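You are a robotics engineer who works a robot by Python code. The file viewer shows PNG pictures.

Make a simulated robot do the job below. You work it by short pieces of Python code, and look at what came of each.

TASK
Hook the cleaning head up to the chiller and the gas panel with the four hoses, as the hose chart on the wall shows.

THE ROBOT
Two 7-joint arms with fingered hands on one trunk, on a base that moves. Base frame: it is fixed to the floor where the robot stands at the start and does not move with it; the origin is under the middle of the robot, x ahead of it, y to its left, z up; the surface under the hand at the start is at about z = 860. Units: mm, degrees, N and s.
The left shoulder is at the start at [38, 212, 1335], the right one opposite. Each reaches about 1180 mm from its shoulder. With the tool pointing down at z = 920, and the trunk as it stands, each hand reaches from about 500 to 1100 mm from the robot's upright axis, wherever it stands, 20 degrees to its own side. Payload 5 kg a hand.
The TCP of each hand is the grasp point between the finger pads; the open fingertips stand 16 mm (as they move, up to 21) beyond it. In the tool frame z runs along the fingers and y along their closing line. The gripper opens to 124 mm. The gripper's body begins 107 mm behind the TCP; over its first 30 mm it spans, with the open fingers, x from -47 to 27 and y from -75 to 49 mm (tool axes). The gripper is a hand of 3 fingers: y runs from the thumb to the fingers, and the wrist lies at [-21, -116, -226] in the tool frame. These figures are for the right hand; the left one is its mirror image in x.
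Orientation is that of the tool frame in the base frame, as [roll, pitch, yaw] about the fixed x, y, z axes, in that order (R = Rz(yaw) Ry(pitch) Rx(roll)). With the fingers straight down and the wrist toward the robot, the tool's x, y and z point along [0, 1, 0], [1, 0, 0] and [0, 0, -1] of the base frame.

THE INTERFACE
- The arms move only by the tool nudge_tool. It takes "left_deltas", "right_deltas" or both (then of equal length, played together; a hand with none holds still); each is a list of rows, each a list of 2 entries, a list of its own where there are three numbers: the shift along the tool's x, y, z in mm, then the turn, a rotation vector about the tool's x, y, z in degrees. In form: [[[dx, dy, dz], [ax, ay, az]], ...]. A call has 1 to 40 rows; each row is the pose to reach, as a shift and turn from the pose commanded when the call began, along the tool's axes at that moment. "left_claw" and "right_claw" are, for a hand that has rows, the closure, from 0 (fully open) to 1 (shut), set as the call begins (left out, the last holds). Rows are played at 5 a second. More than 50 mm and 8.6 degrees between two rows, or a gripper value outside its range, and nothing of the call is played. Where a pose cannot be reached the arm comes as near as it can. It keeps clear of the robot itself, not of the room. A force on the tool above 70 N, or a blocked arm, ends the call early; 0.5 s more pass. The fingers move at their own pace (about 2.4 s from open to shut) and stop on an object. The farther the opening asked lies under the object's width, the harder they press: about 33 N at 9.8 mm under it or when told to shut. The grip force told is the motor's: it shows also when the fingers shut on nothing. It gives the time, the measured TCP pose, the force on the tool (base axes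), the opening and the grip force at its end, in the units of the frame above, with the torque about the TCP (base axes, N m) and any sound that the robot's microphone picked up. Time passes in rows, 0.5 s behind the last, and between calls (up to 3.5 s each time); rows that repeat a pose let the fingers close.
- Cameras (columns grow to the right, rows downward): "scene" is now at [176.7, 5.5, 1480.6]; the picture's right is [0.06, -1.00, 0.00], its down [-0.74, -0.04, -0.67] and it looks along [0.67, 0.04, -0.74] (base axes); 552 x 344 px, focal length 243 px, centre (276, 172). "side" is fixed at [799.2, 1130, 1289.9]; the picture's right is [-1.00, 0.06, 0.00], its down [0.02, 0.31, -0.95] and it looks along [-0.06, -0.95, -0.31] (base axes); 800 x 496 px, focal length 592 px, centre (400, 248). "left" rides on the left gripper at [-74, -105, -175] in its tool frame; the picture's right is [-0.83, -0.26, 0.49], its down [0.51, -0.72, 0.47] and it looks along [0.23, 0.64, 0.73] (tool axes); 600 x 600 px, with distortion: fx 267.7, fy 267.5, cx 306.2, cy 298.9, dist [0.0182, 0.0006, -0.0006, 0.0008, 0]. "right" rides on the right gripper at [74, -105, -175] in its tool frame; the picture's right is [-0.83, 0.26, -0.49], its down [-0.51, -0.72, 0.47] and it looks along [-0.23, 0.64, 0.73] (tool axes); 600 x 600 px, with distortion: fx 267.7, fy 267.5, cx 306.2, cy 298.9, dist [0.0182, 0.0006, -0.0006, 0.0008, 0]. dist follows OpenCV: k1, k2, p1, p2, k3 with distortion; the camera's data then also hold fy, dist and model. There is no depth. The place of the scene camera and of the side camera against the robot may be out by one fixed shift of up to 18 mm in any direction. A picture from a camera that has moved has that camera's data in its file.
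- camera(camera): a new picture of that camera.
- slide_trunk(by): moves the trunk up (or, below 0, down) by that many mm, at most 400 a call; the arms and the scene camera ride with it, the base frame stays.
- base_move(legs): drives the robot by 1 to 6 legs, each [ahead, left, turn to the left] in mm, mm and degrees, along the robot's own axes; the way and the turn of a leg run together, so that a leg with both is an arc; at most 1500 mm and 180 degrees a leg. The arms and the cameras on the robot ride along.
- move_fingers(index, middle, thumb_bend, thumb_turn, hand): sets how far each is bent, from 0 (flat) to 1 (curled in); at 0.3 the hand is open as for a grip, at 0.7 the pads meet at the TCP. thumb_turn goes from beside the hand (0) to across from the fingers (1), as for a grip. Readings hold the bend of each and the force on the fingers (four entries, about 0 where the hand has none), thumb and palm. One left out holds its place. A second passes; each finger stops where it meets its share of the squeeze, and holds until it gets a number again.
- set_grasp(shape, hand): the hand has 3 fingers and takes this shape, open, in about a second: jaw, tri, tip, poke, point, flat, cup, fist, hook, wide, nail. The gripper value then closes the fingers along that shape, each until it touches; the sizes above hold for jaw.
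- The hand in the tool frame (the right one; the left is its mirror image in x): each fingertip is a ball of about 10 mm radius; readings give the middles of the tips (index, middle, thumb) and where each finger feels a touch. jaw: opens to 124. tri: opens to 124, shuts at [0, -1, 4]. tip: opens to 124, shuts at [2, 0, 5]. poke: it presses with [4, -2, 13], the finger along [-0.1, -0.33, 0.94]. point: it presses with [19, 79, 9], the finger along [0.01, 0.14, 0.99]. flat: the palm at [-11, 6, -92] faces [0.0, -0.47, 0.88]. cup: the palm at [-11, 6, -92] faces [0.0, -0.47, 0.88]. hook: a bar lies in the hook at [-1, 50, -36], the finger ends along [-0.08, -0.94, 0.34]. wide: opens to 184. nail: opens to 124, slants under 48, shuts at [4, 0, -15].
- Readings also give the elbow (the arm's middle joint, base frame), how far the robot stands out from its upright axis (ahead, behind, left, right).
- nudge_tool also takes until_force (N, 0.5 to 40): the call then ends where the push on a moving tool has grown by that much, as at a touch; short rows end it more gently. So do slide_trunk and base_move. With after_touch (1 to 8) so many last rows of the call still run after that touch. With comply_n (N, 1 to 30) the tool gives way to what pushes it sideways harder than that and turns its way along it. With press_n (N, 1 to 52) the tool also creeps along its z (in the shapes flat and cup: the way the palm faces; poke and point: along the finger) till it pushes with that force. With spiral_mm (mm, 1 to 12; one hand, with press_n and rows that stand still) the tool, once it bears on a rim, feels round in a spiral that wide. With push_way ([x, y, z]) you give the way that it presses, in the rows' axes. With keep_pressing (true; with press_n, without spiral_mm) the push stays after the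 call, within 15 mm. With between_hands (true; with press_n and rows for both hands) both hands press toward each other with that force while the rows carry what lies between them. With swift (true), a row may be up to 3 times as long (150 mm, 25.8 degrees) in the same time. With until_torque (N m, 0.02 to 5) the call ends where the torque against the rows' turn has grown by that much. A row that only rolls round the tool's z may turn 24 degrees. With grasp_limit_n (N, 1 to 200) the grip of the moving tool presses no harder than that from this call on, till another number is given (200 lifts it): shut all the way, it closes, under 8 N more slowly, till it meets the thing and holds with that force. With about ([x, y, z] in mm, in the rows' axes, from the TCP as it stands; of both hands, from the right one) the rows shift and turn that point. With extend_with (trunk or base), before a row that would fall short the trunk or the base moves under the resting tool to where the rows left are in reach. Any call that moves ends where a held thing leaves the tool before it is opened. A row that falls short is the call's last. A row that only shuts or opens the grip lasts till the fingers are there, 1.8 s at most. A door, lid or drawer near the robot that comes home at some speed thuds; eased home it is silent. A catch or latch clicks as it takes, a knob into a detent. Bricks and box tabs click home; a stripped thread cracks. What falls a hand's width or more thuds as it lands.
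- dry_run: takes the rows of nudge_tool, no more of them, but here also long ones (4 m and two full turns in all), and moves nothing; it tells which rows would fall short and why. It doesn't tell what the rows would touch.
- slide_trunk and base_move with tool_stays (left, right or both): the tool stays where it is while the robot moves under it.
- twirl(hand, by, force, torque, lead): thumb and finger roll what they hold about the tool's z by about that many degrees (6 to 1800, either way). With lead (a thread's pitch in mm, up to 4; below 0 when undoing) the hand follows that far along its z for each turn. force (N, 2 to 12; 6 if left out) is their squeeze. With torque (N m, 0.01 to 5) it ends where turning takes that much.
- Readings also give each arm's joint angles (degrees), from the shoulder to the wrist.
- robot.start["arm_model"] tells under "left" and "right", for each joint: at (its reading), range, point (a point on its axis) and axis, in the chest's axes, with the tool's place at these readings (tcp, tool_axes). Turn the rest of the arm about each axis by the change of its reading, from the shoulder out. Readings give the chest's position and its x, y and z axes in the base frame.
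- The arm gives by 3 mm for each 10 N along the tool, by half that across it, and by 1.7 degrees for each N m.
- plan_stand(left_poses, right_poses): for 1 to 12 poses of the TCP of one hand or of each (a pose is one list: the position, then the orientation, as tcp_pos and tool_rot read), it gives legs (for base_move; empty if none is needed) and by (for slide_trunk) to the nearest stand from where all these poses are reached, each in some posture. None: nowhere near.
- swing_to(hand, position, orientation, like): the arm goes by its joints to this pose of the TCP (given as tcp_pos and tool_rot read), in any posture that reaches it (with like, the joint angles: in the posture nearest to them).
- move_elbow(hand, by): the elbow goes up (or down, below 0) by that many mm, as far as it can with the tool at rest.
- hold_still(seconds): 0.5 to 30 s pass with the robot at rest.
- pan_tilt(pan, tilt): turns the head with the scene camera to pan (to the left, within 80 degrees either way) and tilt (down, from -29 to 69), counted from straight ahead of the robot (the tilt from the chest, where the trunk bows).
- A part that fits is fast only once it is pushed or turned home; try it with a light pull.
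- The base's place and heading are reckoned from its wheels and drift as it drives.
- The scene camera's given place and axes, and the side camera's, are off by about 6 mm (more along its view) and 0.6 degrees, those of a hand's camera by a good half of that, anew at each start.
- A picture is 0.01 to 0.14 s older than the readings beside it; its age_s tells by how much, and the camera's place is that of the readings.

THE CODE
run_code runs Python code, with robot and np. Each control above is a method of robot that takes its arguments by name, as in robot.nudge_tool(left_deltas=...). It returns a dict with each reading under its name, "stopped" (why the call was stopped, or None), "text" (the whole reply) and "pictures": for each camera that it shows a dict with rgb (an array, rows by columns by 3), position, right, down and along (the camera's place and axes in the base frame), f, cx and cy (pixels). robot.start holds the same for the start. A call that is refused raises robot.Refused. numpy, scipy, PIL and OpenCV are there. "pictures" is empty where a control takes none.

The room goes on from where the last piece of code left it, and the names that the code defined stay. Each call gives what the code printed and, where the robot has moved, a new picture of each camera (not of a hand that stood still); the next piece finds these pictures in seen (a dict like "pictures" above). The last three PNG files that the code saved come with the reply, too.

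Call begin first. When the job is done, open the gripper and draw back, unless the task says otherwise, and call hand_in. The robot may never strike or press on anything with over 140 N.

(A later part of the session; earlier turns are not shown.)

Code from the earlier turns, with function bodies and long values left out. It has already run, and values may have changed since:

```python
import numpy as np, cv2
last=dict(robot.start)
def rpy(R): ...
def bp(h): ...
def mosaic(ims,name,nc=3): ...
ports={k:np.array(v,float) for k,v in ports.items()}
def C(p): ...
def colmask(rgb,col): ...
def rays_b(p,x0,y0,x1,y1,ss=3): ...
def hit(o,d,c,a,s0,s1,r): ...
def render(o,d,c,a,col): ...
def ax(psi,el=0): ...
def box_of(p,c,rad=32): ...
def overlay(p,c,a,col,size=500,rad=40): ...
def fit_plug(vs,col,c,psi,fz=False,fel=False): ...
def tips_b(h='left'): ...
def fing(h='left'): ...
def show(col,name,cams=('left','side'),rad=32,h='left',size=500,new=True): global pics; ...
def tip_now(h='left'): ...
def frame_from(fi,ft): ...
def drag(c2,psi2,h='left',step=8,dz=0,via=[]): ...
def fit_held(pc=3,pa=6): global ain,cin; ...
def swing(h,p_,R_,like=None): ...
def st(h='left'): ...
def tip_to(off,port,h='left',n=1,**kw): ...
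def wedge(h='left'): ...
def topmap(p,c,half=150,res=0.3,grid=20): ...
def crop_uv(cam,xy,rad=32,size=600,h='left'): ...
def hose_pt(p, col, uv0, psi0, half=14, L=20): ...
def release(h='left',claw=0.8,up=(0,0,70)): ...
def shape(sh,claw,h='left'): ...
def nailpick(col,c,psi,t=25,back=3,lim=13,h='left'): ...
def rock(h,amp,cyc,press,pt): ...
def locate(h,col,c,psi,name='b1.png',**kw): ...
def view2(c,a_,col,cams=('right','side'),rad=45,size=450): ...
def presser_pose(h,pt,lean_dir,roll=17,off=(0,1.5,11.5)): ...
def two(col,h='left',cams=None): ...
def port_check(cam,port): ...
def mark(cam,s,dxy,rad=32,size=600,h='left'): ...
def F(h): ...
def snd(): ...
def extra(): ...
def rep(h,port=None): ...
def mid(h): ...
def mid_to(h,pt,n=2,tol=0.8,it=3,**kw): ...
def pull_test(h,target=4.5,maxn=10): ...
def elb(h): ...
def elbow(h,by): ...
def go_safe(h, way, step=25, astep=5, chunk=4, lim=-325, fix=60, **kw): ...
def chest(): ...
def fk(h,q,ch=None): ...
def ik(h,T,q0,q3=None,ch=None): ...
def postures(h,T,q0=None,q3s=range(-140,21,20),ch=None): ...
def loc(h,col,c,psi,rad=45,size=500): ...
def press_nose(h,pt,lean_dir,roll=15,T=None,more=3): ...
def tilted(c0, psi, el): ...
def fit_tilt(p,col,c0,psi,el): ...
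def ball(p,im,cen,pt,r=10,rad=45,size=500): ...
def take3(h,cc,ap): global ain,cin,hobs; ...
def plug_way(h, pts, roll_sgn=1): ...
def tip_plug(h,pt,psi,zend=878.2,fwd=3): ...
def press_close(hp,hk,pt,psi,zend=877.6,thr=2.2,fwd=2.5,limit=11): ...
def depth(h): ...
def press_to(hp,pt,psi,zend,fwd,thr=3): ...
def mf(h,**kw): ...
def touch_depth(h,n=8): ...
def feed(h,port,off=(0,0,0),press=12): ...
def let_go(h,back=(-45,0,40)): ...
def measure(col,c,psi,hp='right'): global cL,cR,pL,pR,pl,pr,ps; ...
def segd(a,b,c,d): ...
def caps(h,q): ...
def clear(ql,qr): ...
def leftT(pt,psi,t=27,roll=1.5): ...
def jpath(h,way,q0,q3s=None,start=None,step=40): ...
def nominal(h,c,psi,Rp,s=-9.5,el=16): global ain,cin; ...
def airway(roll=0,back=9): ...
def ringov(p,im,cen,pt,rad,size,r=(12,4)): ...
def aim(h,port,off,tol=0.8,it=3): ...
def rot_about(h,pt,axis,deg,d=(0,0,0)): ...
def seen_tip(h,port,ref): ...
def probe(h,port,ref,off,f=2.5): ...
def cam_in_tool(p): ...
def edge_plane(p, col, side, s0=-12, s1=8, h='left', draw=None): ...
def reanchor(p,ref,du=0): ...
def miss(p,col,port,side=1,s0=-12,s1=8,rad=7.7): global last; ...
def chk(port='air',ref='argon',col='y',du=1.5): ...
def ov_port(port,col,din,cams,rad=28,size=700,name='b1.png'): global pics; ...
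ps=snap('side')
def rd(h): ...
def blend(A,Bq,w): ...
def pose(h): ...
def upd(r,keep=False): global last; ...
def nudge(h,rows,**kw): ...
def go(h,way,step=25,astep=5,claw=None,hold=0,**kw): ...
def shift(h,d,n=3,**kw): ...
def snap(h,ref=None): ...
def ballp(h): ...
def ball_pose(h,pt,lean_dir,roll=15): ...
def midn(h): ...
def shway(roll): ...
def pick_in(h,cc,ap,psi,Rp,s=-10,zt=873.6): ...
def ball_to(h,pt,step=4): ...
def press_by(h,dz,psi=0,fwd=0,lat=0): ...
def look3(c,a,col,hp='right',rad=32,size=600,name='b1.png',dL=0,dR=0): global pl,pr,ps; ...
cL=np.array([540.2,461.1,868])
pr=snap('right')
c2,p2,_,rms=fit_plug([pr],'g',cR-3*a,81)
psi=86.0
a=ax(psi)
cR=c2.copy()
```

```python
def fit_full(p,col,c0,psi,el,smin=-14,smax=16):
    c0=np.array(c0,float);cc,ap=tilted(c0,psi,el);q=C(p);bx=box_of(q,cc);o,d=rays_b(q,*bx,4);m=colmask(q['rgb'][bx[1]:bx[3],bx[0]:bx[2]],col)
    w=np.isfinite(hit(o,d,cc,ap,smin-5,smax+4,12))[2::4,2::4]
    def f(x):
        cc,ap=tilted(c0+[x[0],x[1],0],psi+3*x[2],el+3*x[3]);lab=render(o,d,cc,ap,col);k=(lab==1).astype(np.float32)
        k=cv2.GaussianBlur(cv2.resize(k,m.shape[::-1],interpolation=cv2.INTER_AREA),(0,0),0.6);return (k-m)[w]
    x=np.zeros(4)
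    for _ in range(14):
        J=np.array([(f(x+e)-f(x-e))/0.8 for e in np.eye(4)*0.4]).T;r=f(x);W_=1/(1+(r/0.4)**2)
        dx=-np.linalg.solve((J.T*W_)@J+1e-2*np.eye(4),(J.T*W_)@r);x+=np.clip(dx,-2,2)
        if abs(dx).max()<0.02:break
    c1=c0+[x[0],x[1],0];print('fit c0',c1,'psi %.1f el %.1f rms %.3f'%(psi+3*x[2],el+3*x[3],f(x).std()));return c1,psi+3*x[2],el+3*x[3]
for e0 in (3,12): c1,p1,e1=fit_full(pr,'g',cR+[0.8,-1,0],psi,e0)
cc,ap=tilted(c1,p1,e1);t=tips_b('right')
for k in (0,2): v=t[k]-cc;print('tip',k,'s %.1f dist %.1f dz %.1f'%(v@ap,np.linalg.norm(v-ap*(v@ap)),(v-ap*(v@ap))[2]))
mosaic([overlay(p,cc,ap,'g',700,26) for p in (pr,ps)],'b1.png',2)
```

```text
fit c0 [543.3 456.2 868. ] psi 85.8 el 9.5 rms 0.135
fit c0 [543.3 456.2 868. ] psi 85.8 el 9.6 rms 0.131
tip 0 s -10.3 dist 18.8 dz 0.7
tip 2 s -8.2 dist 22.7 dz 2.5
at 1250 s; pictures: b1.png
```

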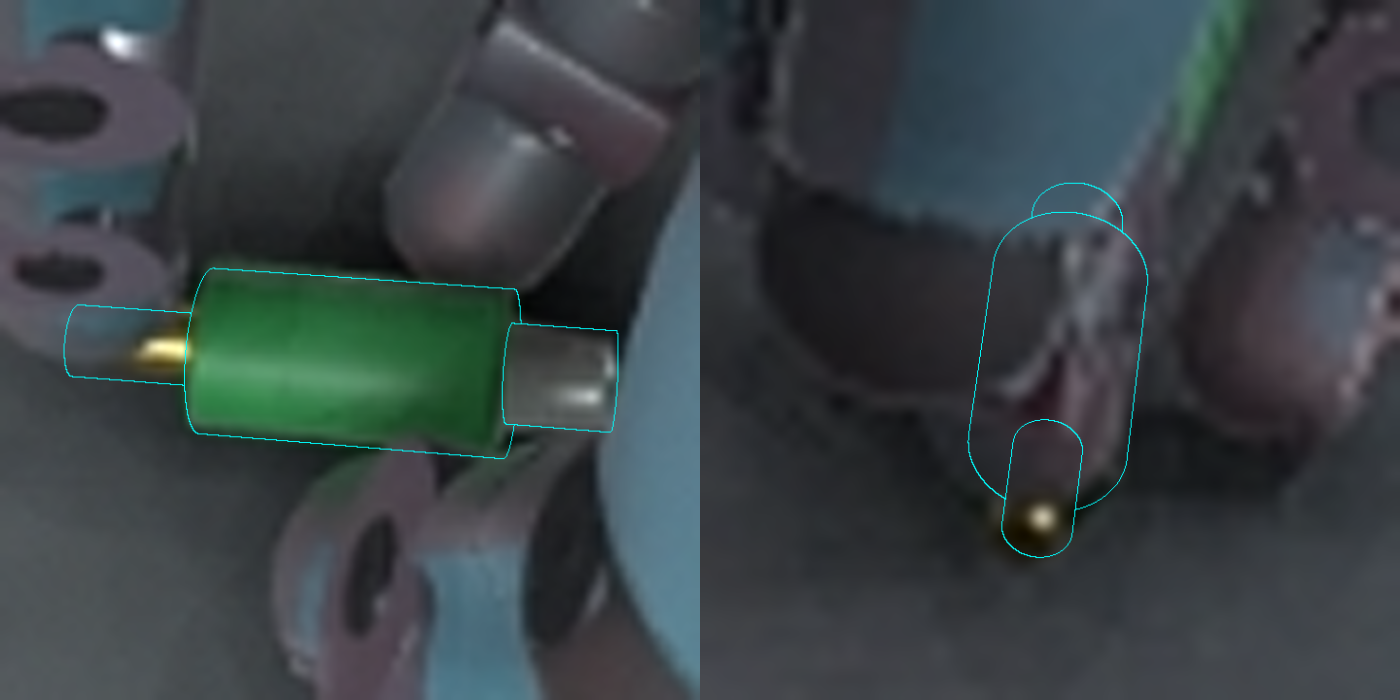

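```python
def tiltrep(h,col):
    global c1,p1,e1,cc,ap,pk
    pk=snap(h);c1,p1,e1=fit_full(pk,col,c1,p1,e1);cc,ap=tilted(c1,p1,e1);v=midn(h)-cc
    print('pinch s %.1f lat %.1f above axis %.1f'%(v@ap,v@ax(p1+90),(v-ap*(v@ap))[2]),last[h+'_finger forces'])
shift('right',[1.6,0,0.5],n=0,step=1)
press_by('left',1.3,psi,fwd=0.5);tiltrep('right','g')
look3(cc,ap,'g','left')
```

```text
ball [546.5 484.8 878.2] f 2.6 [0.2 0.2 2.1] [-4.4, 0.0, 3.6] ['left_touch: [[-5.6, 4.6, 13.7], -, -]']
fit c0 [544.8 458.3 868. ] psi 91.1 el 7.8 rms 0.131
pinch s -10.3 lat 2.2 above axis 2.2 [3.4, 0.0, 0.0, 0.0, 0.0, 0.0]
at 1254 s; pictures: scene, side, b1.png
```

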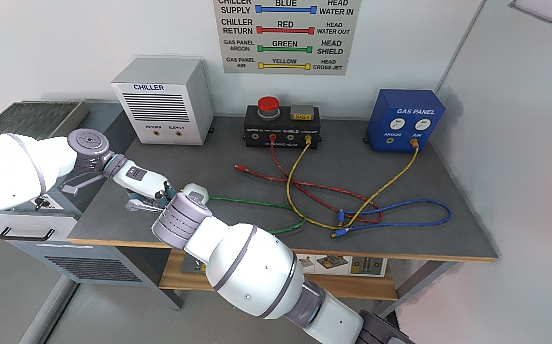

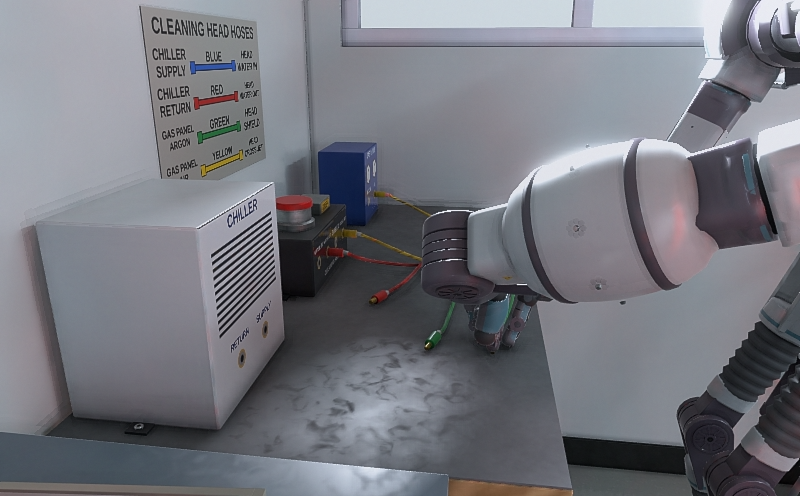

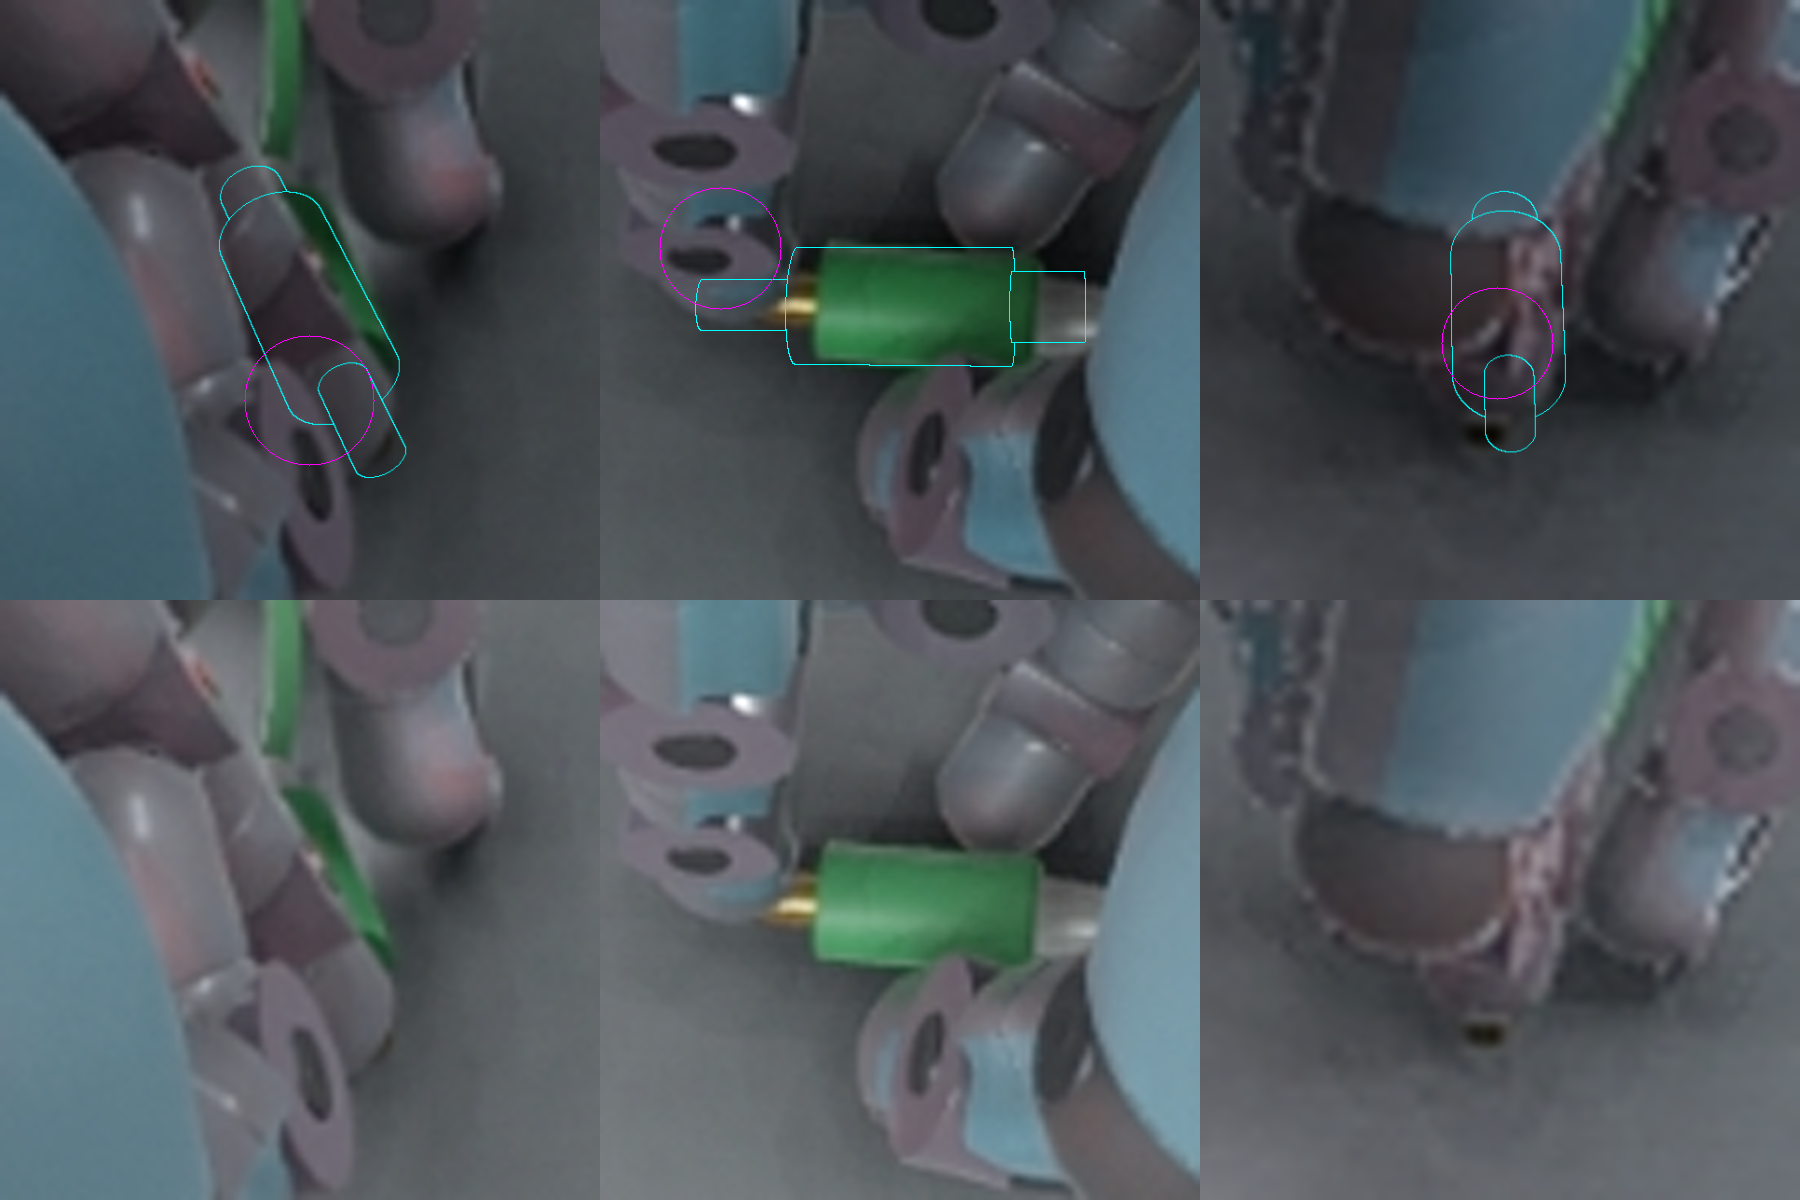

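```python
T=rot_about('right',midn('right'),ax(86),-2.5,np.array([0.3,-1.2,0.9]));go('right',[T],step=1,astep=1.5,hold=1)
print(last['right_finger forces'],last['left_finger forces'],tips_b('right')[[0,2]])
c1=np.array([543.5,453.5,868]);p1=86;e1=12;tiltrep('right','g')
look3(cc,ap,'g','left')
```

```text
[0.0, 0.0, 0.0, 0.1, 0.0, 0.1] [1.8, 0.0, 0.0, 0.1, 0.0, 0.0] [[563.1 445.5 873.9]
 [522.8 451.1 873.9]]
fit c0 [546.2 454.8 868. ] psi 94.3 el 3.6 rms 0.170
pinch s -6.6 lat 3.1 above axis 5.1 [0.0, 0.0, 0.0, 0.1, 0.0, 0.1]
at 1256 s; pictures: scene, side, b1.png
```

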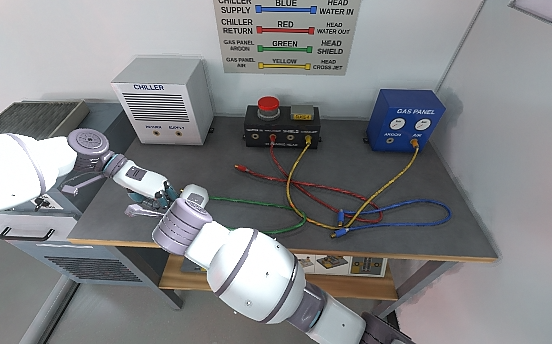

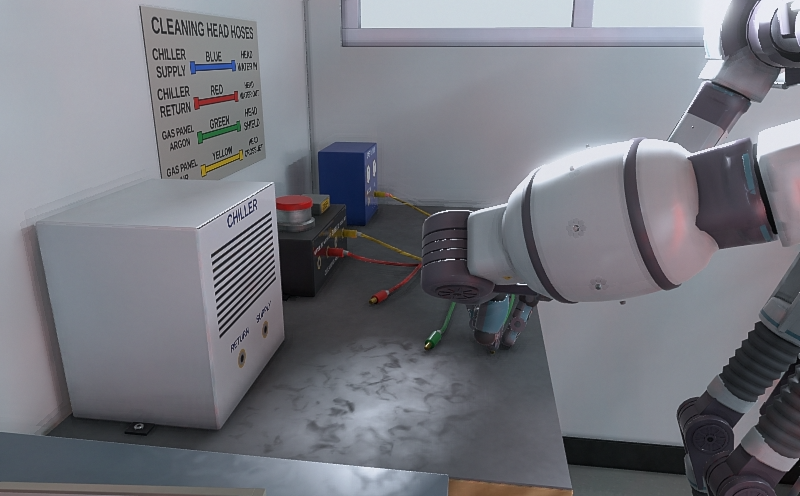

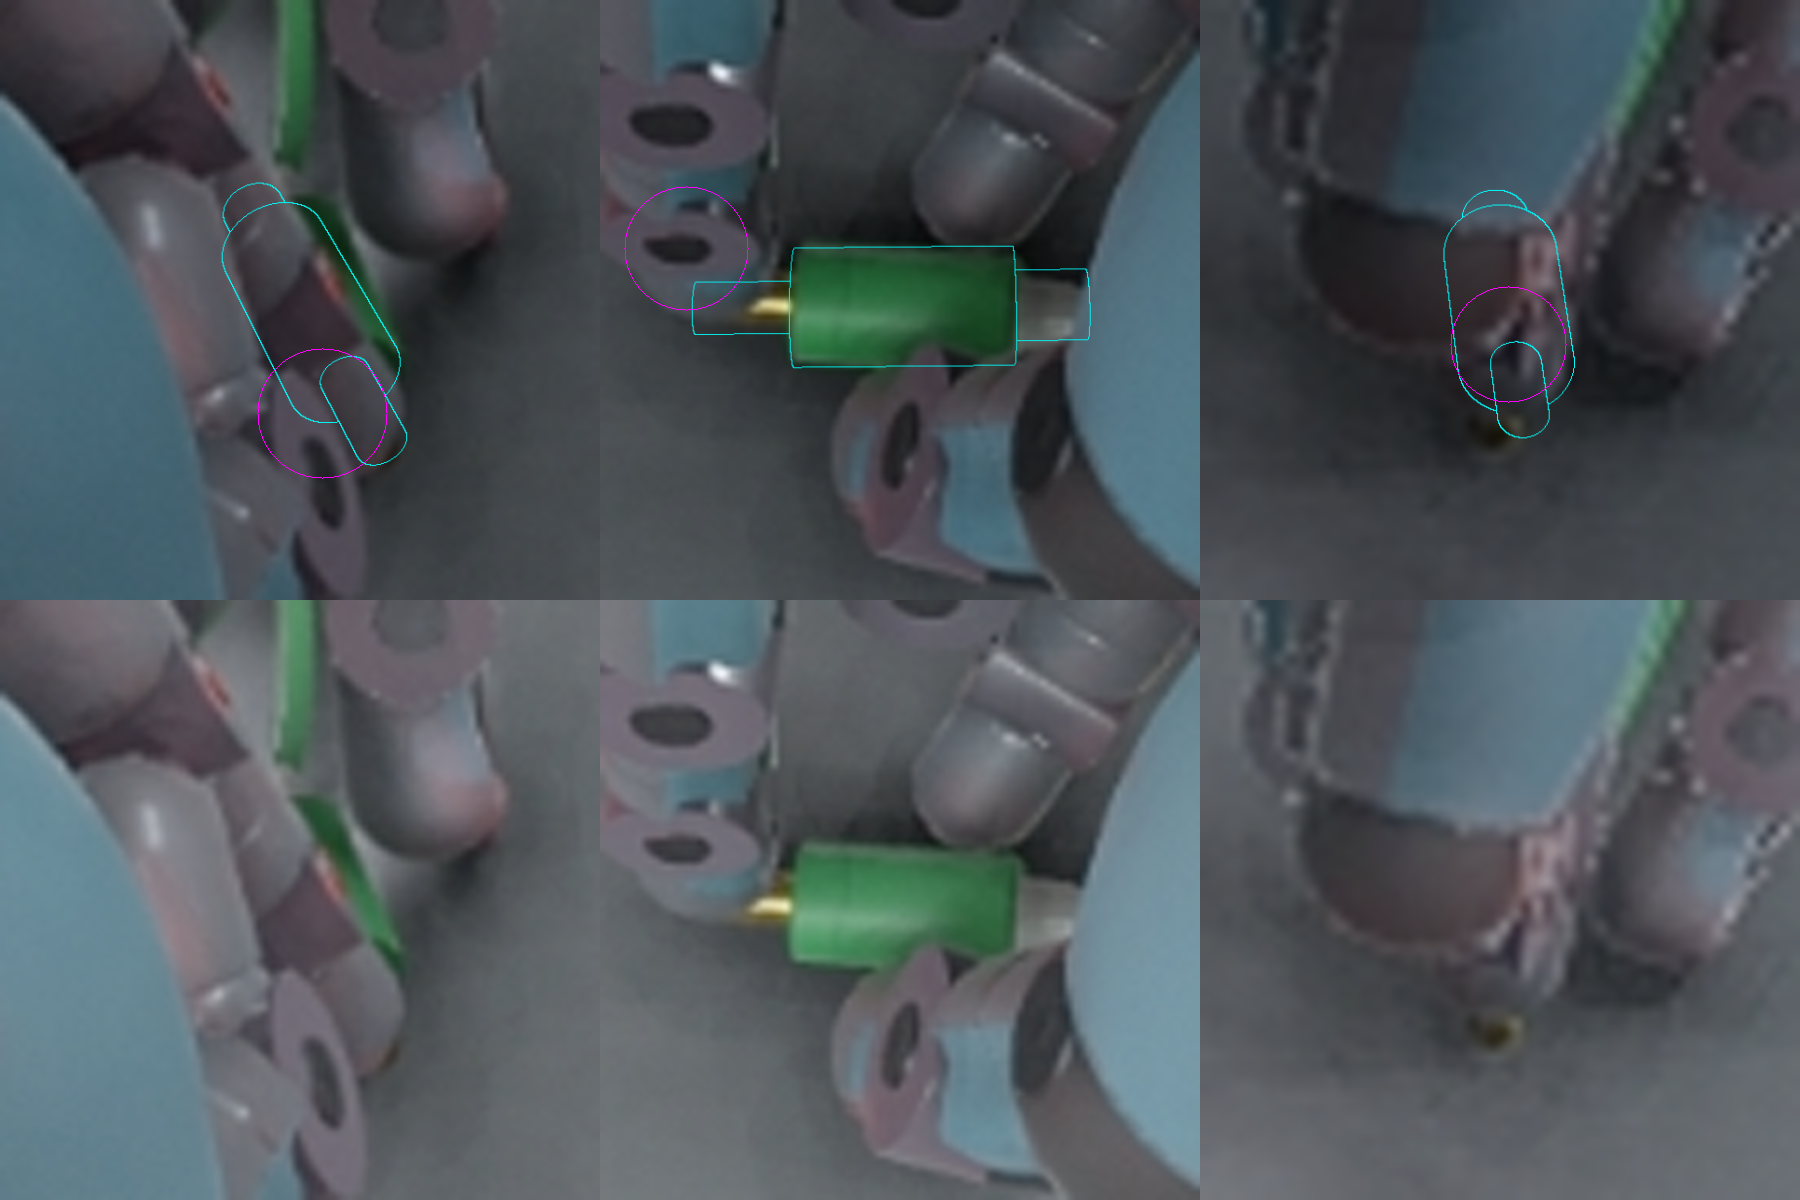

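```python
shift('right',[1.0,-2.2,-0.2],n=0,step=1)
press_by('left',0.9,psi,fwd=-0.3);print(last['right_finger forces'],midn('right'))
c1=np.array([545.0,452.6,868]);p1=85;e1=15;cc,ap=tilted(c1,p1,e1)
look3(cc,ap,'g','left')
```

```text
ball [546.3 484.2 877.3] f 1.5 [-0.9  0.3  0.8] [-4.2, 2.4, 4.9] ['left_touch: [[-3.6, 7.0, 13.9], -, -]']
[0.0, 0.0, 0.0, 0.1, 2.1, 0.0] [544.4 447.  874.3]
at 1257 s; pictures: scene, side, b1.png
```

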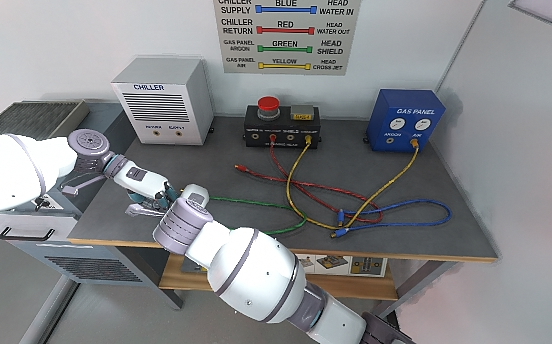

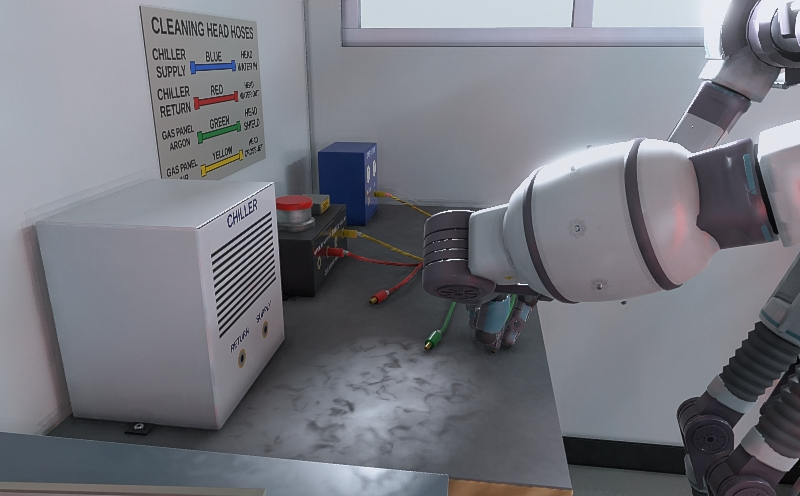

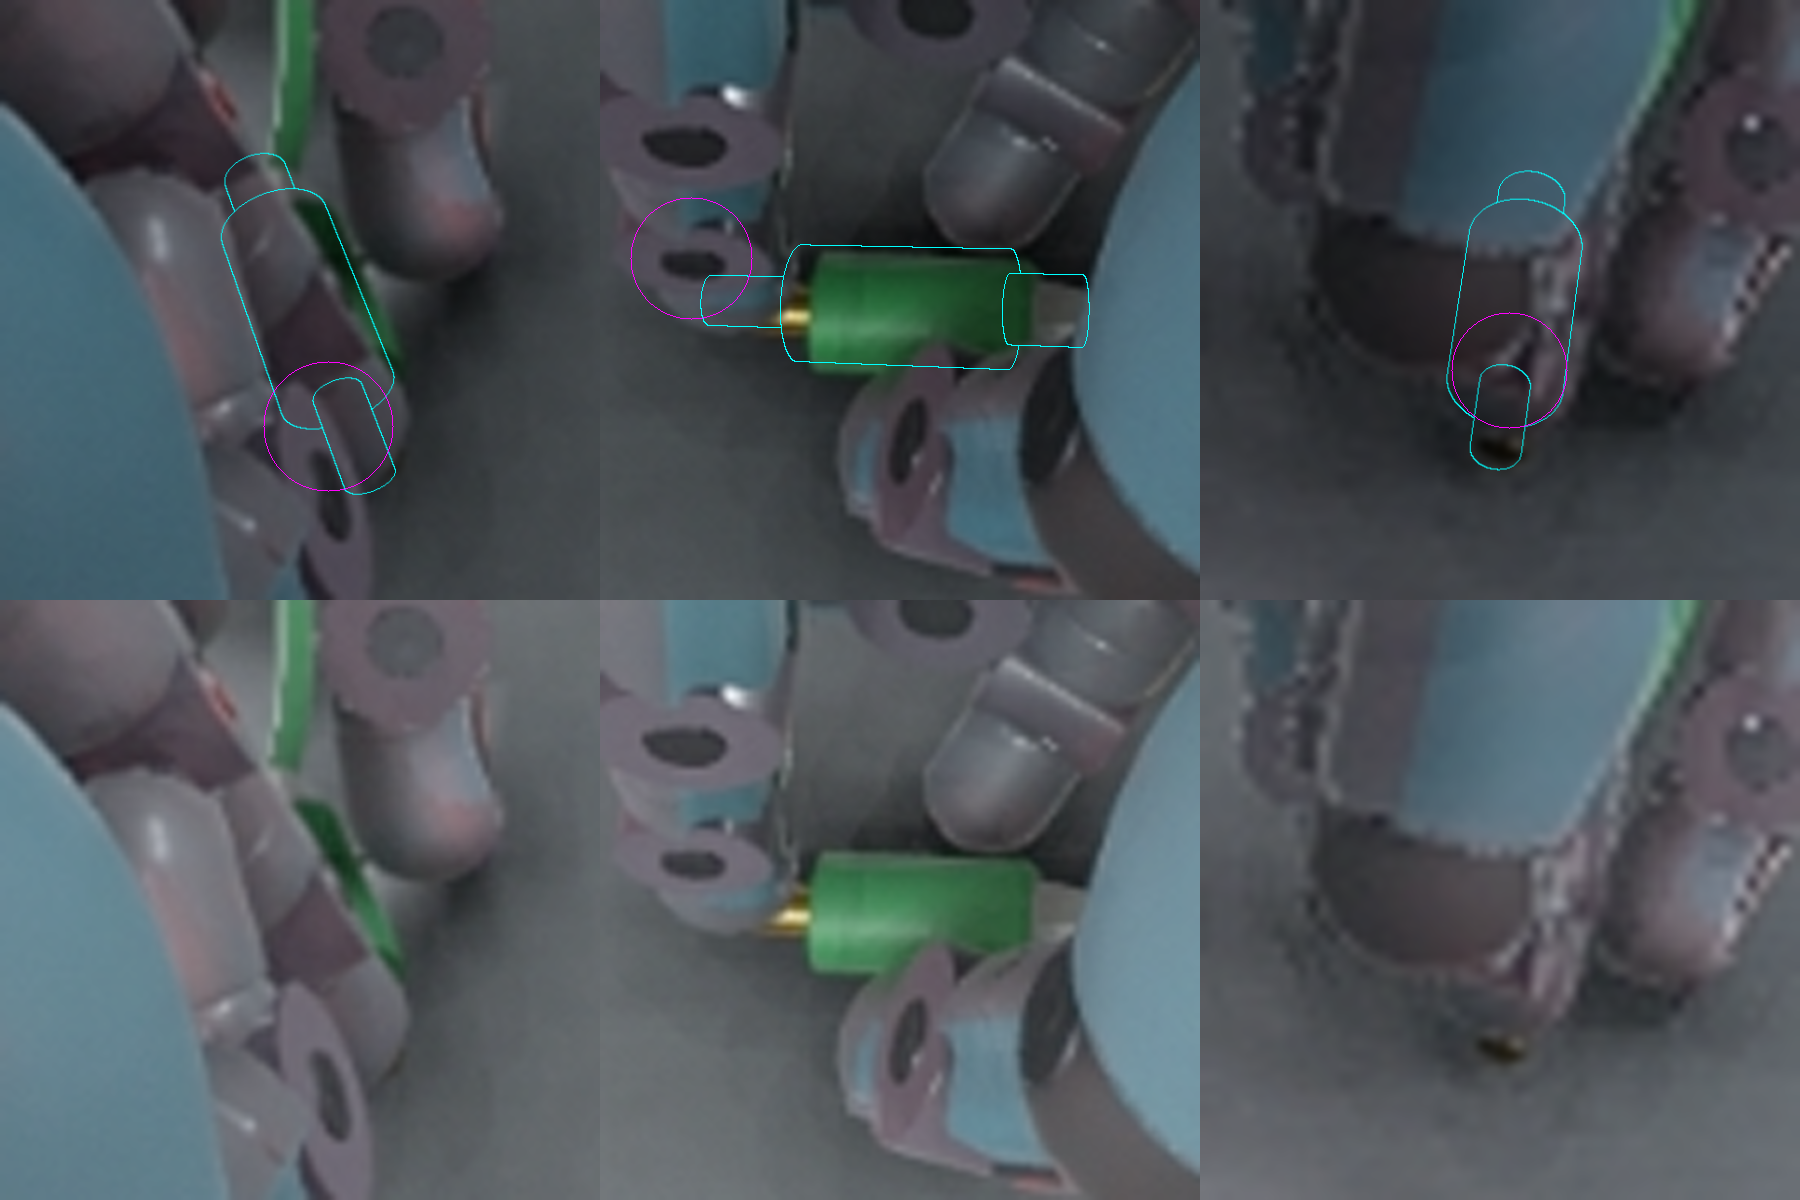

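```python
shift('right',[-0.9,-3.8,0.5],n=0,step=1.5);print(last['right_finger forces'],last['left_finger forces'][0])
shift('right',[0,0,0],claw=1.0,grasp_limit_n=14,n=2);fing('right');print(last['left_finger forces'][0],F('right'))
c1=np.array([543.3,449.6,868]);cc,ap=tilted(c1,85,15);take3('right',cc,ap);depth('right')
look3(cc,ap,'g','left')
```

```text
[0.0, 0.0, 0.0, 0.0, 3.1, 0.0] 1.4
tips [[4.1, 14.3, 5.0], [-12.2, -3.3, -71.6], [0.0, -15.6, 3.2]] ff [13.3, 0.1, 0.0, 0.0, 11.7, 0.0] w 10.1 gf 14.0 ['right_touch: [[1.9, 7.5, 5.1], -, [0.8, -8.0, 4.5]]']
1.7 [1.3 0.4 0.1]
cin [ 7.9 -1.7 11.4] [0.734, -0.116, 0.669]
pinch at s=-9.3, axis outward of tip centres by 1.4
at 1261 s; pictures: scene, right, side, b1.png
```

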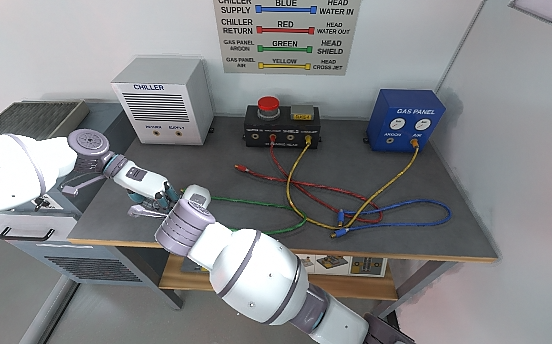

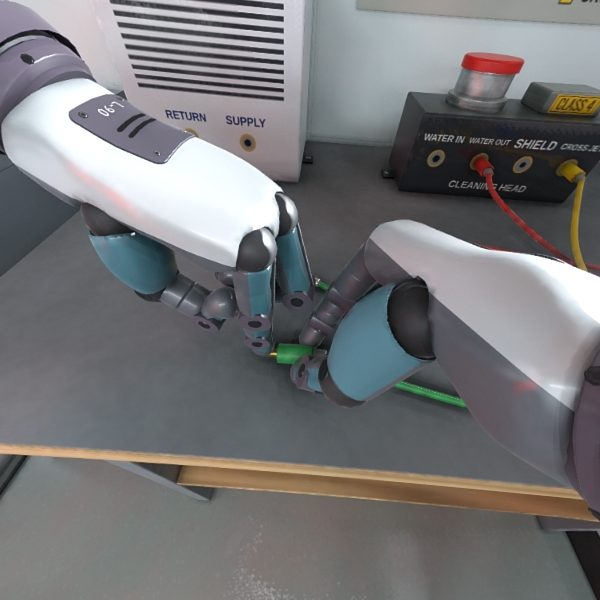

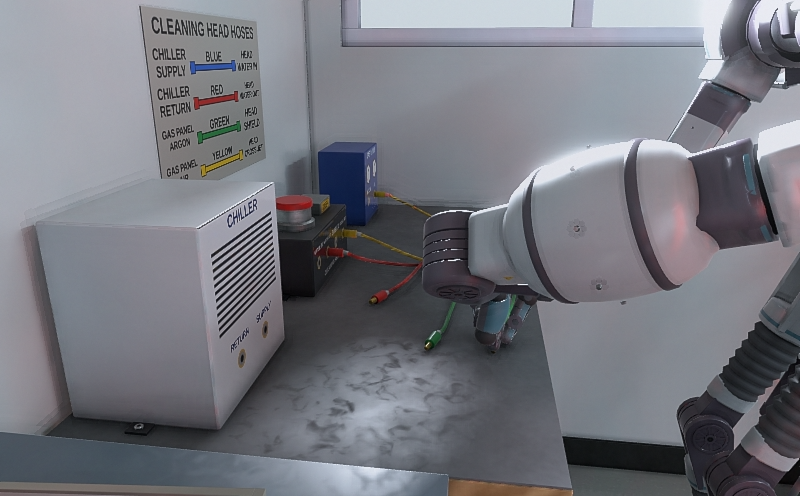

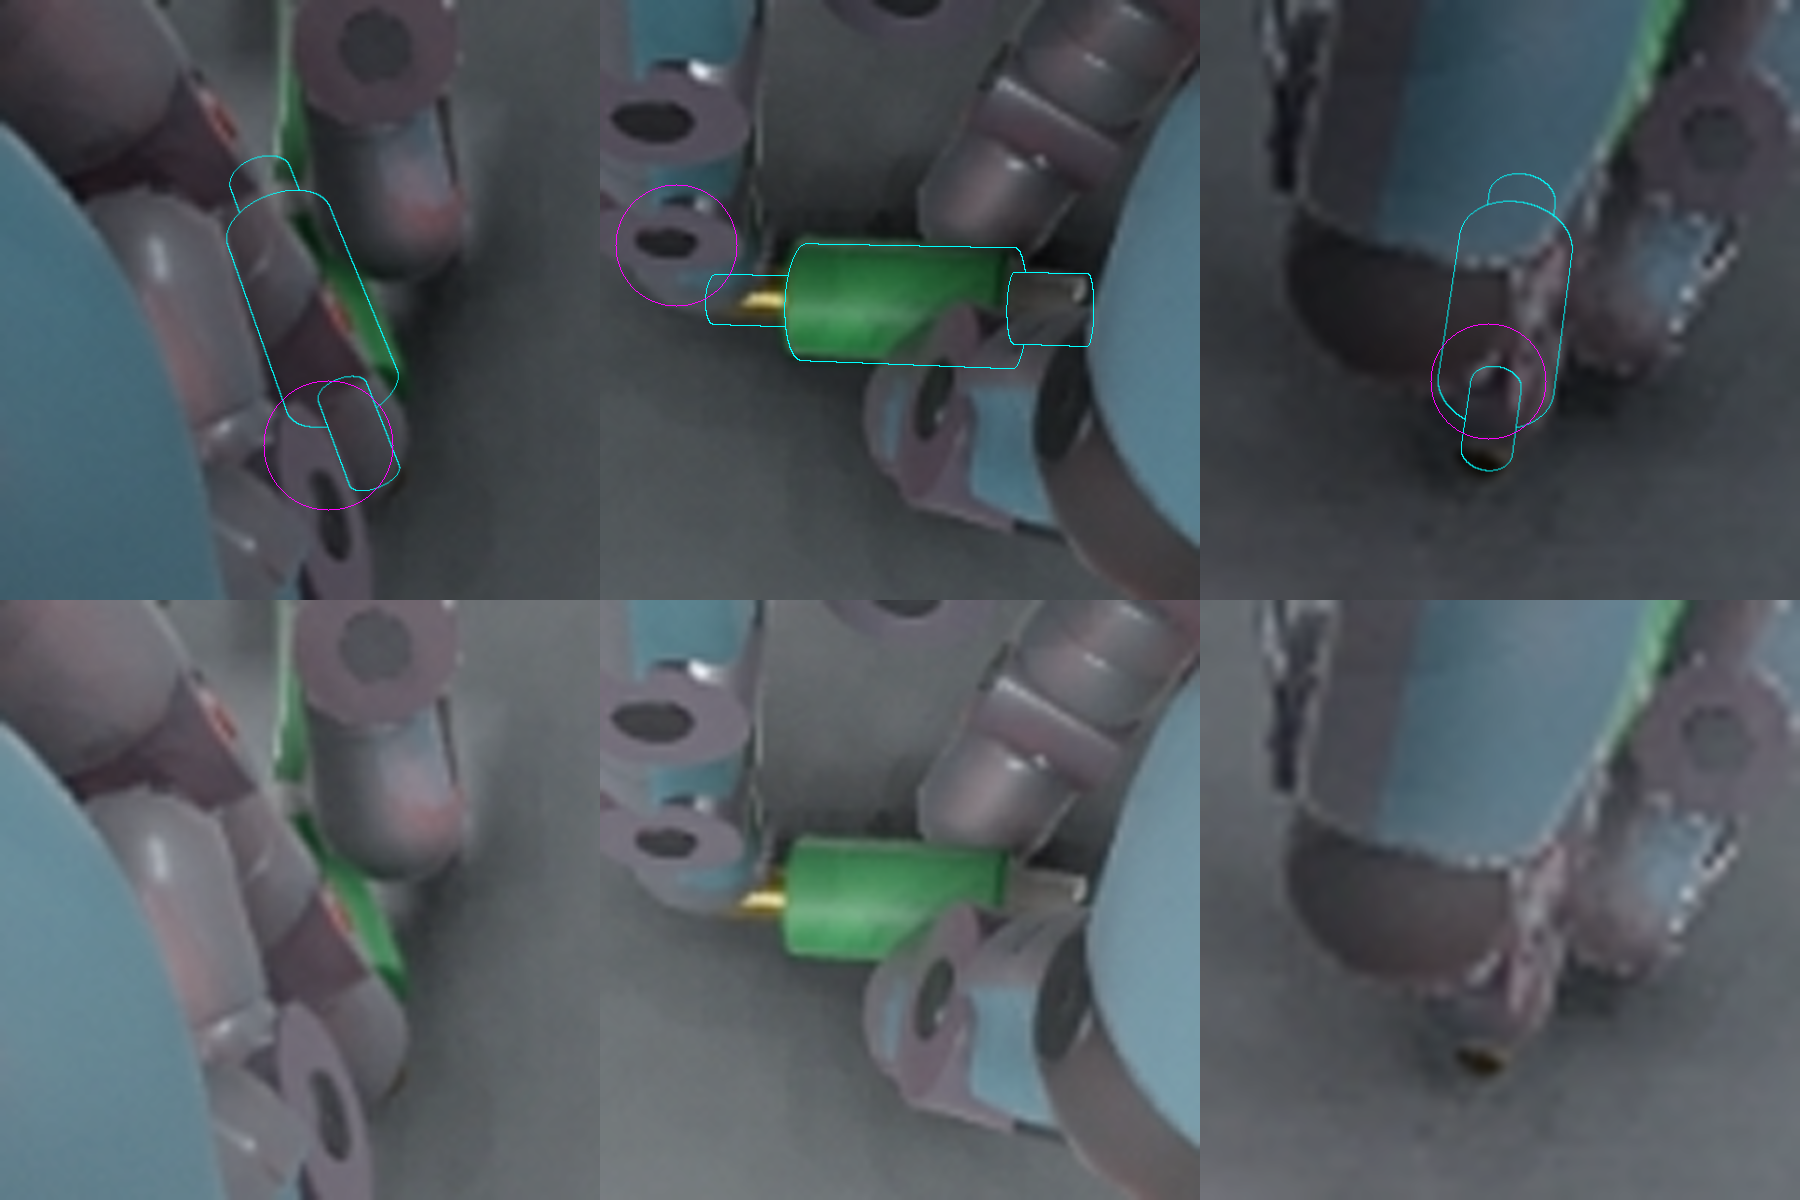

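```python
pics={'right':pr};hobs=[]
mark('right',15,(0,-5),h='right');mark('right',-15,(-4,-10),h='right');mark('right',-24,(-6,-15),h='right');fit_held(2,4);depth('right')
pL_,RL_=bp('left');go('left',[(pL_+[1,8,12],RL_),(pL_+[10,90,70],RL_)],step=30)
W=plug_way('right',[((548,470,893),84,-10,0),((655,395,925),58,-3,8),((765,250,928),22,0,16),((822,165,918),4,0,20),(ports['shield']+[-12,0,0],0,0,20)],1)
go('right',W,step=30,astep=6,hold=1);st('right');fing('right')
REF={'right':'win'};show('g','b1.png',('right','side'),rad=32,h='right',size=700);print(pics['right'].get('anch'),tip_now('right')[0]-ports['shield']);port_check('right','shield')
```

```text
change [0.6 1.1 0.3 3.1 0. ] res [-0.1  0.1 -0.1 -0.3  0.2  0.2] cin [ 8.6 -0.6 11.7] ain [0.696, -0.116, 0.708]
pinch at s=-9.9, axis outward of tip centres by 0.7
right uvz [813.6 146.5 915.7] F [-0.1 -0.5  0.2] w 8.1 gf 14.1 elb [323. -31. 953.] j [50, -2, -36, 85, -22, -101, 145] t 1267.0
tips [[3.4, 14.1, 5.6], [-12.2, -3.3, -71.6], [2.2, -16.3, 2.7]] ff [13.0, 0.0, 0.1, 0.0, 12.1, 0.0] w 8.1 gf 14.1 ['right_touch: [[0.8, 7.4, 5.9], -, [1.4, -8.4, 5.8]]']
{'right': (246, 302, 346, 402), 'side': (332, 221, 376, 265)}
[ 0.  -1.3  0.5] [-11.2   2.   -1.1]
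right port seen off by [0.  0.3 0.3] 0.91
at 1267 s; pictures: scene, right, left, side, b1.png
```

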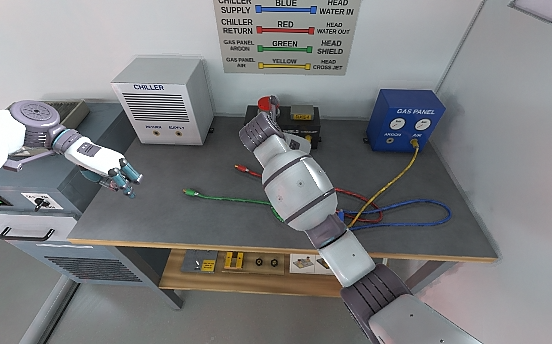

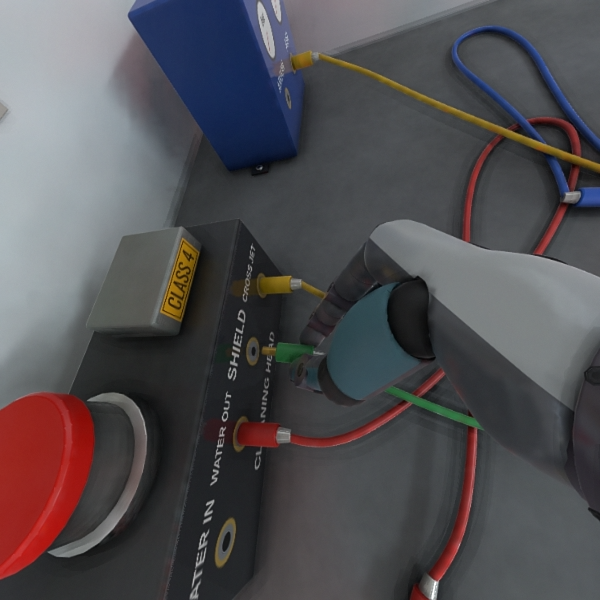

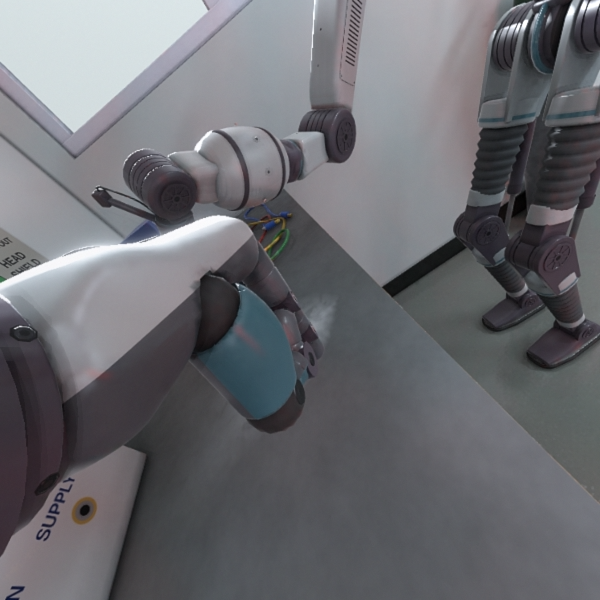

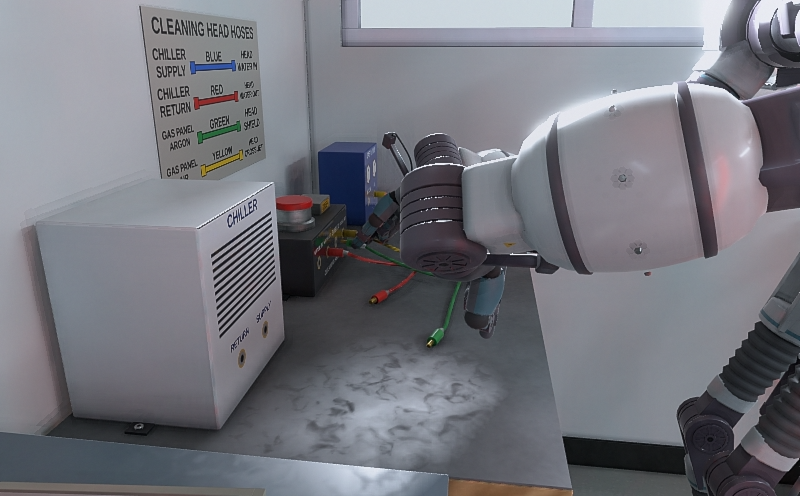

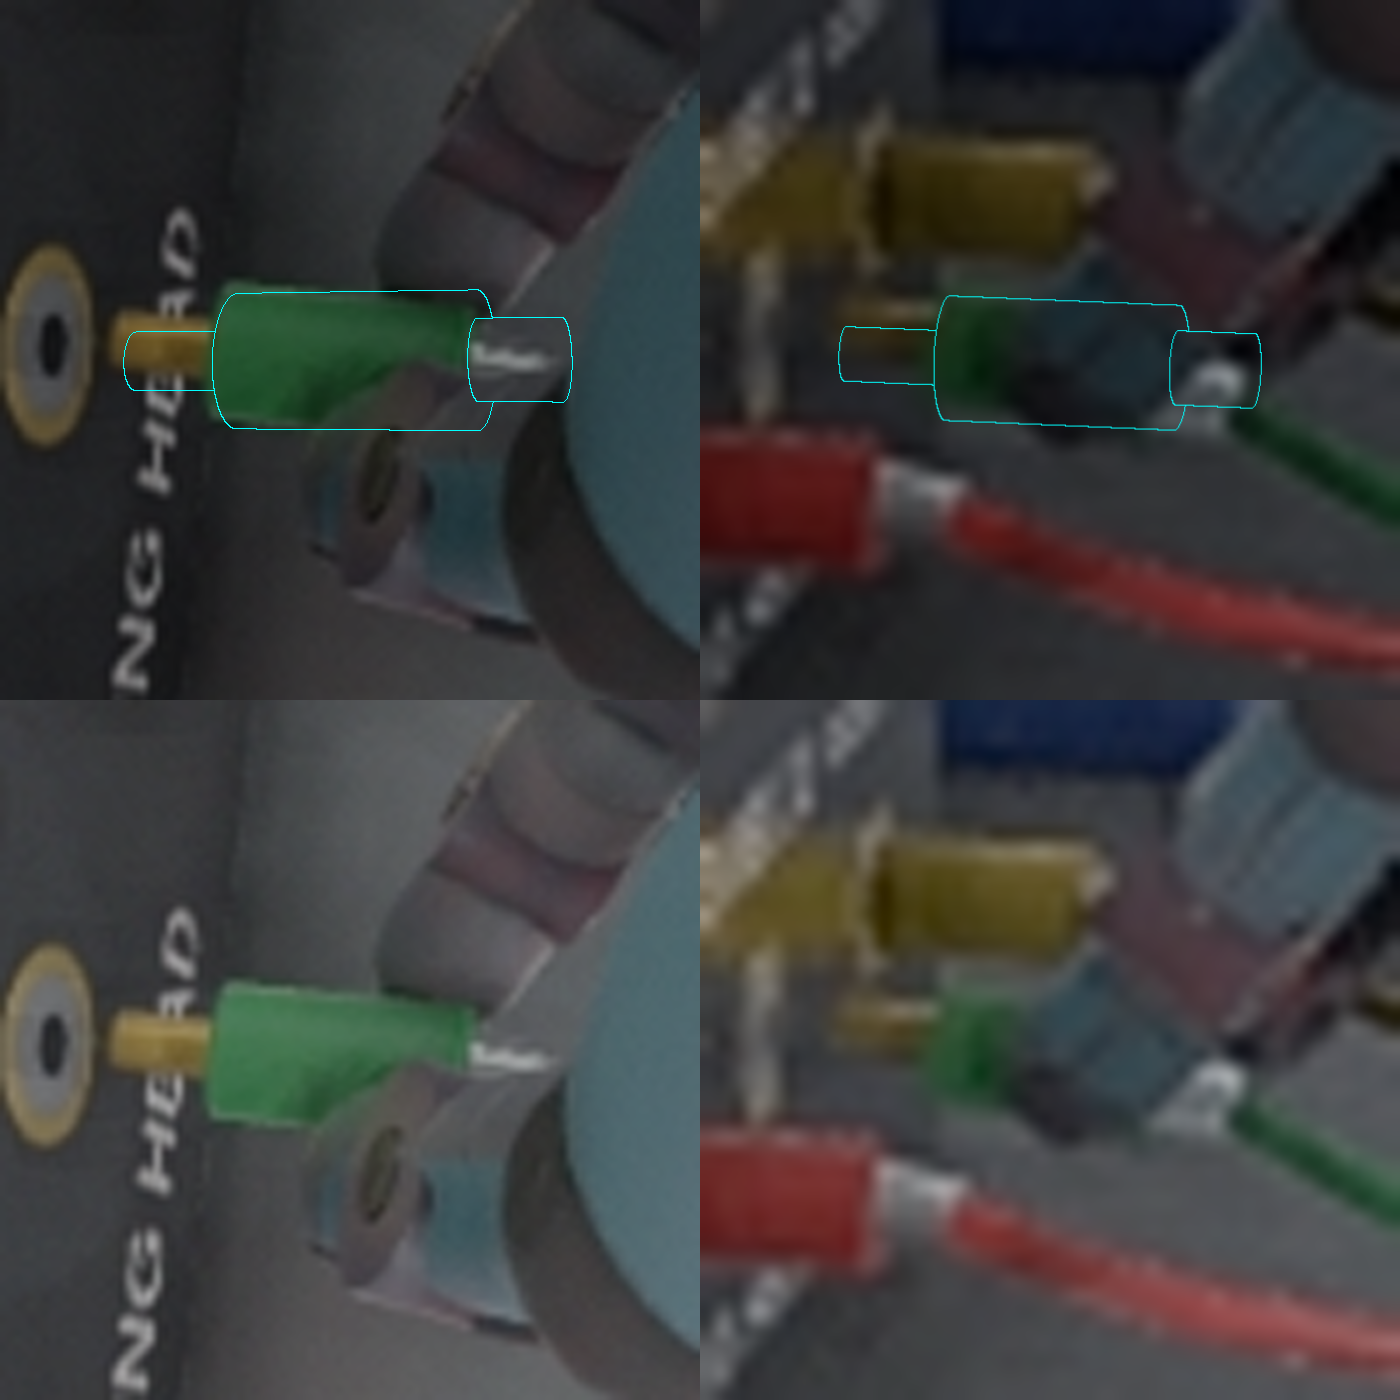

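```python
hobs=[]
for cam,s,d in [('right',28.5,(-14,-19)),('right',15,(-5,-8)),('right',-15,(0,12)),('side',28.5,(-3,-32)),('side',15,(-10,-18)),('side',-24,(-22,28))]:
    mark(cam,s,d,size=700,h='right')
fit_held(3,8)
show('g','b1.png',('right','side'),32,'right',700)
print(tip_now('right')[0]-ports['shield'],tip_now('right')[1]);depth('right');fing('right')
```

```text
change [ 0.2 -0.1  0.7 -8.6 -0.2] res [ 0.1  0.1 -0.5 -0.1 -0.2  0.1  0.1  0.1  0.5  0.2  0.9  0.1] cin [ 8.8 -0.7 12.4] ain [0.794, -0.112, 0.597]
{'right': (245, 303, 345, 403), 'side': (331, 221, 375, 265)}
[-10.9   0.6   2.5] [ 1.  -0.1  0.1]
pinch at s=-9.6, axis outward of tip centres by 2.9
tips [[3.4, 14.1, 5.6], [-12.2, -3.3, -71.6], [2.2, -16.3, 2.7]] ff [13.0, 0.0, 0.1, 0.0, 12.1, 0.0] w 8.1 gf 14.1 []
at 1267 s; pictures: b1.png
```

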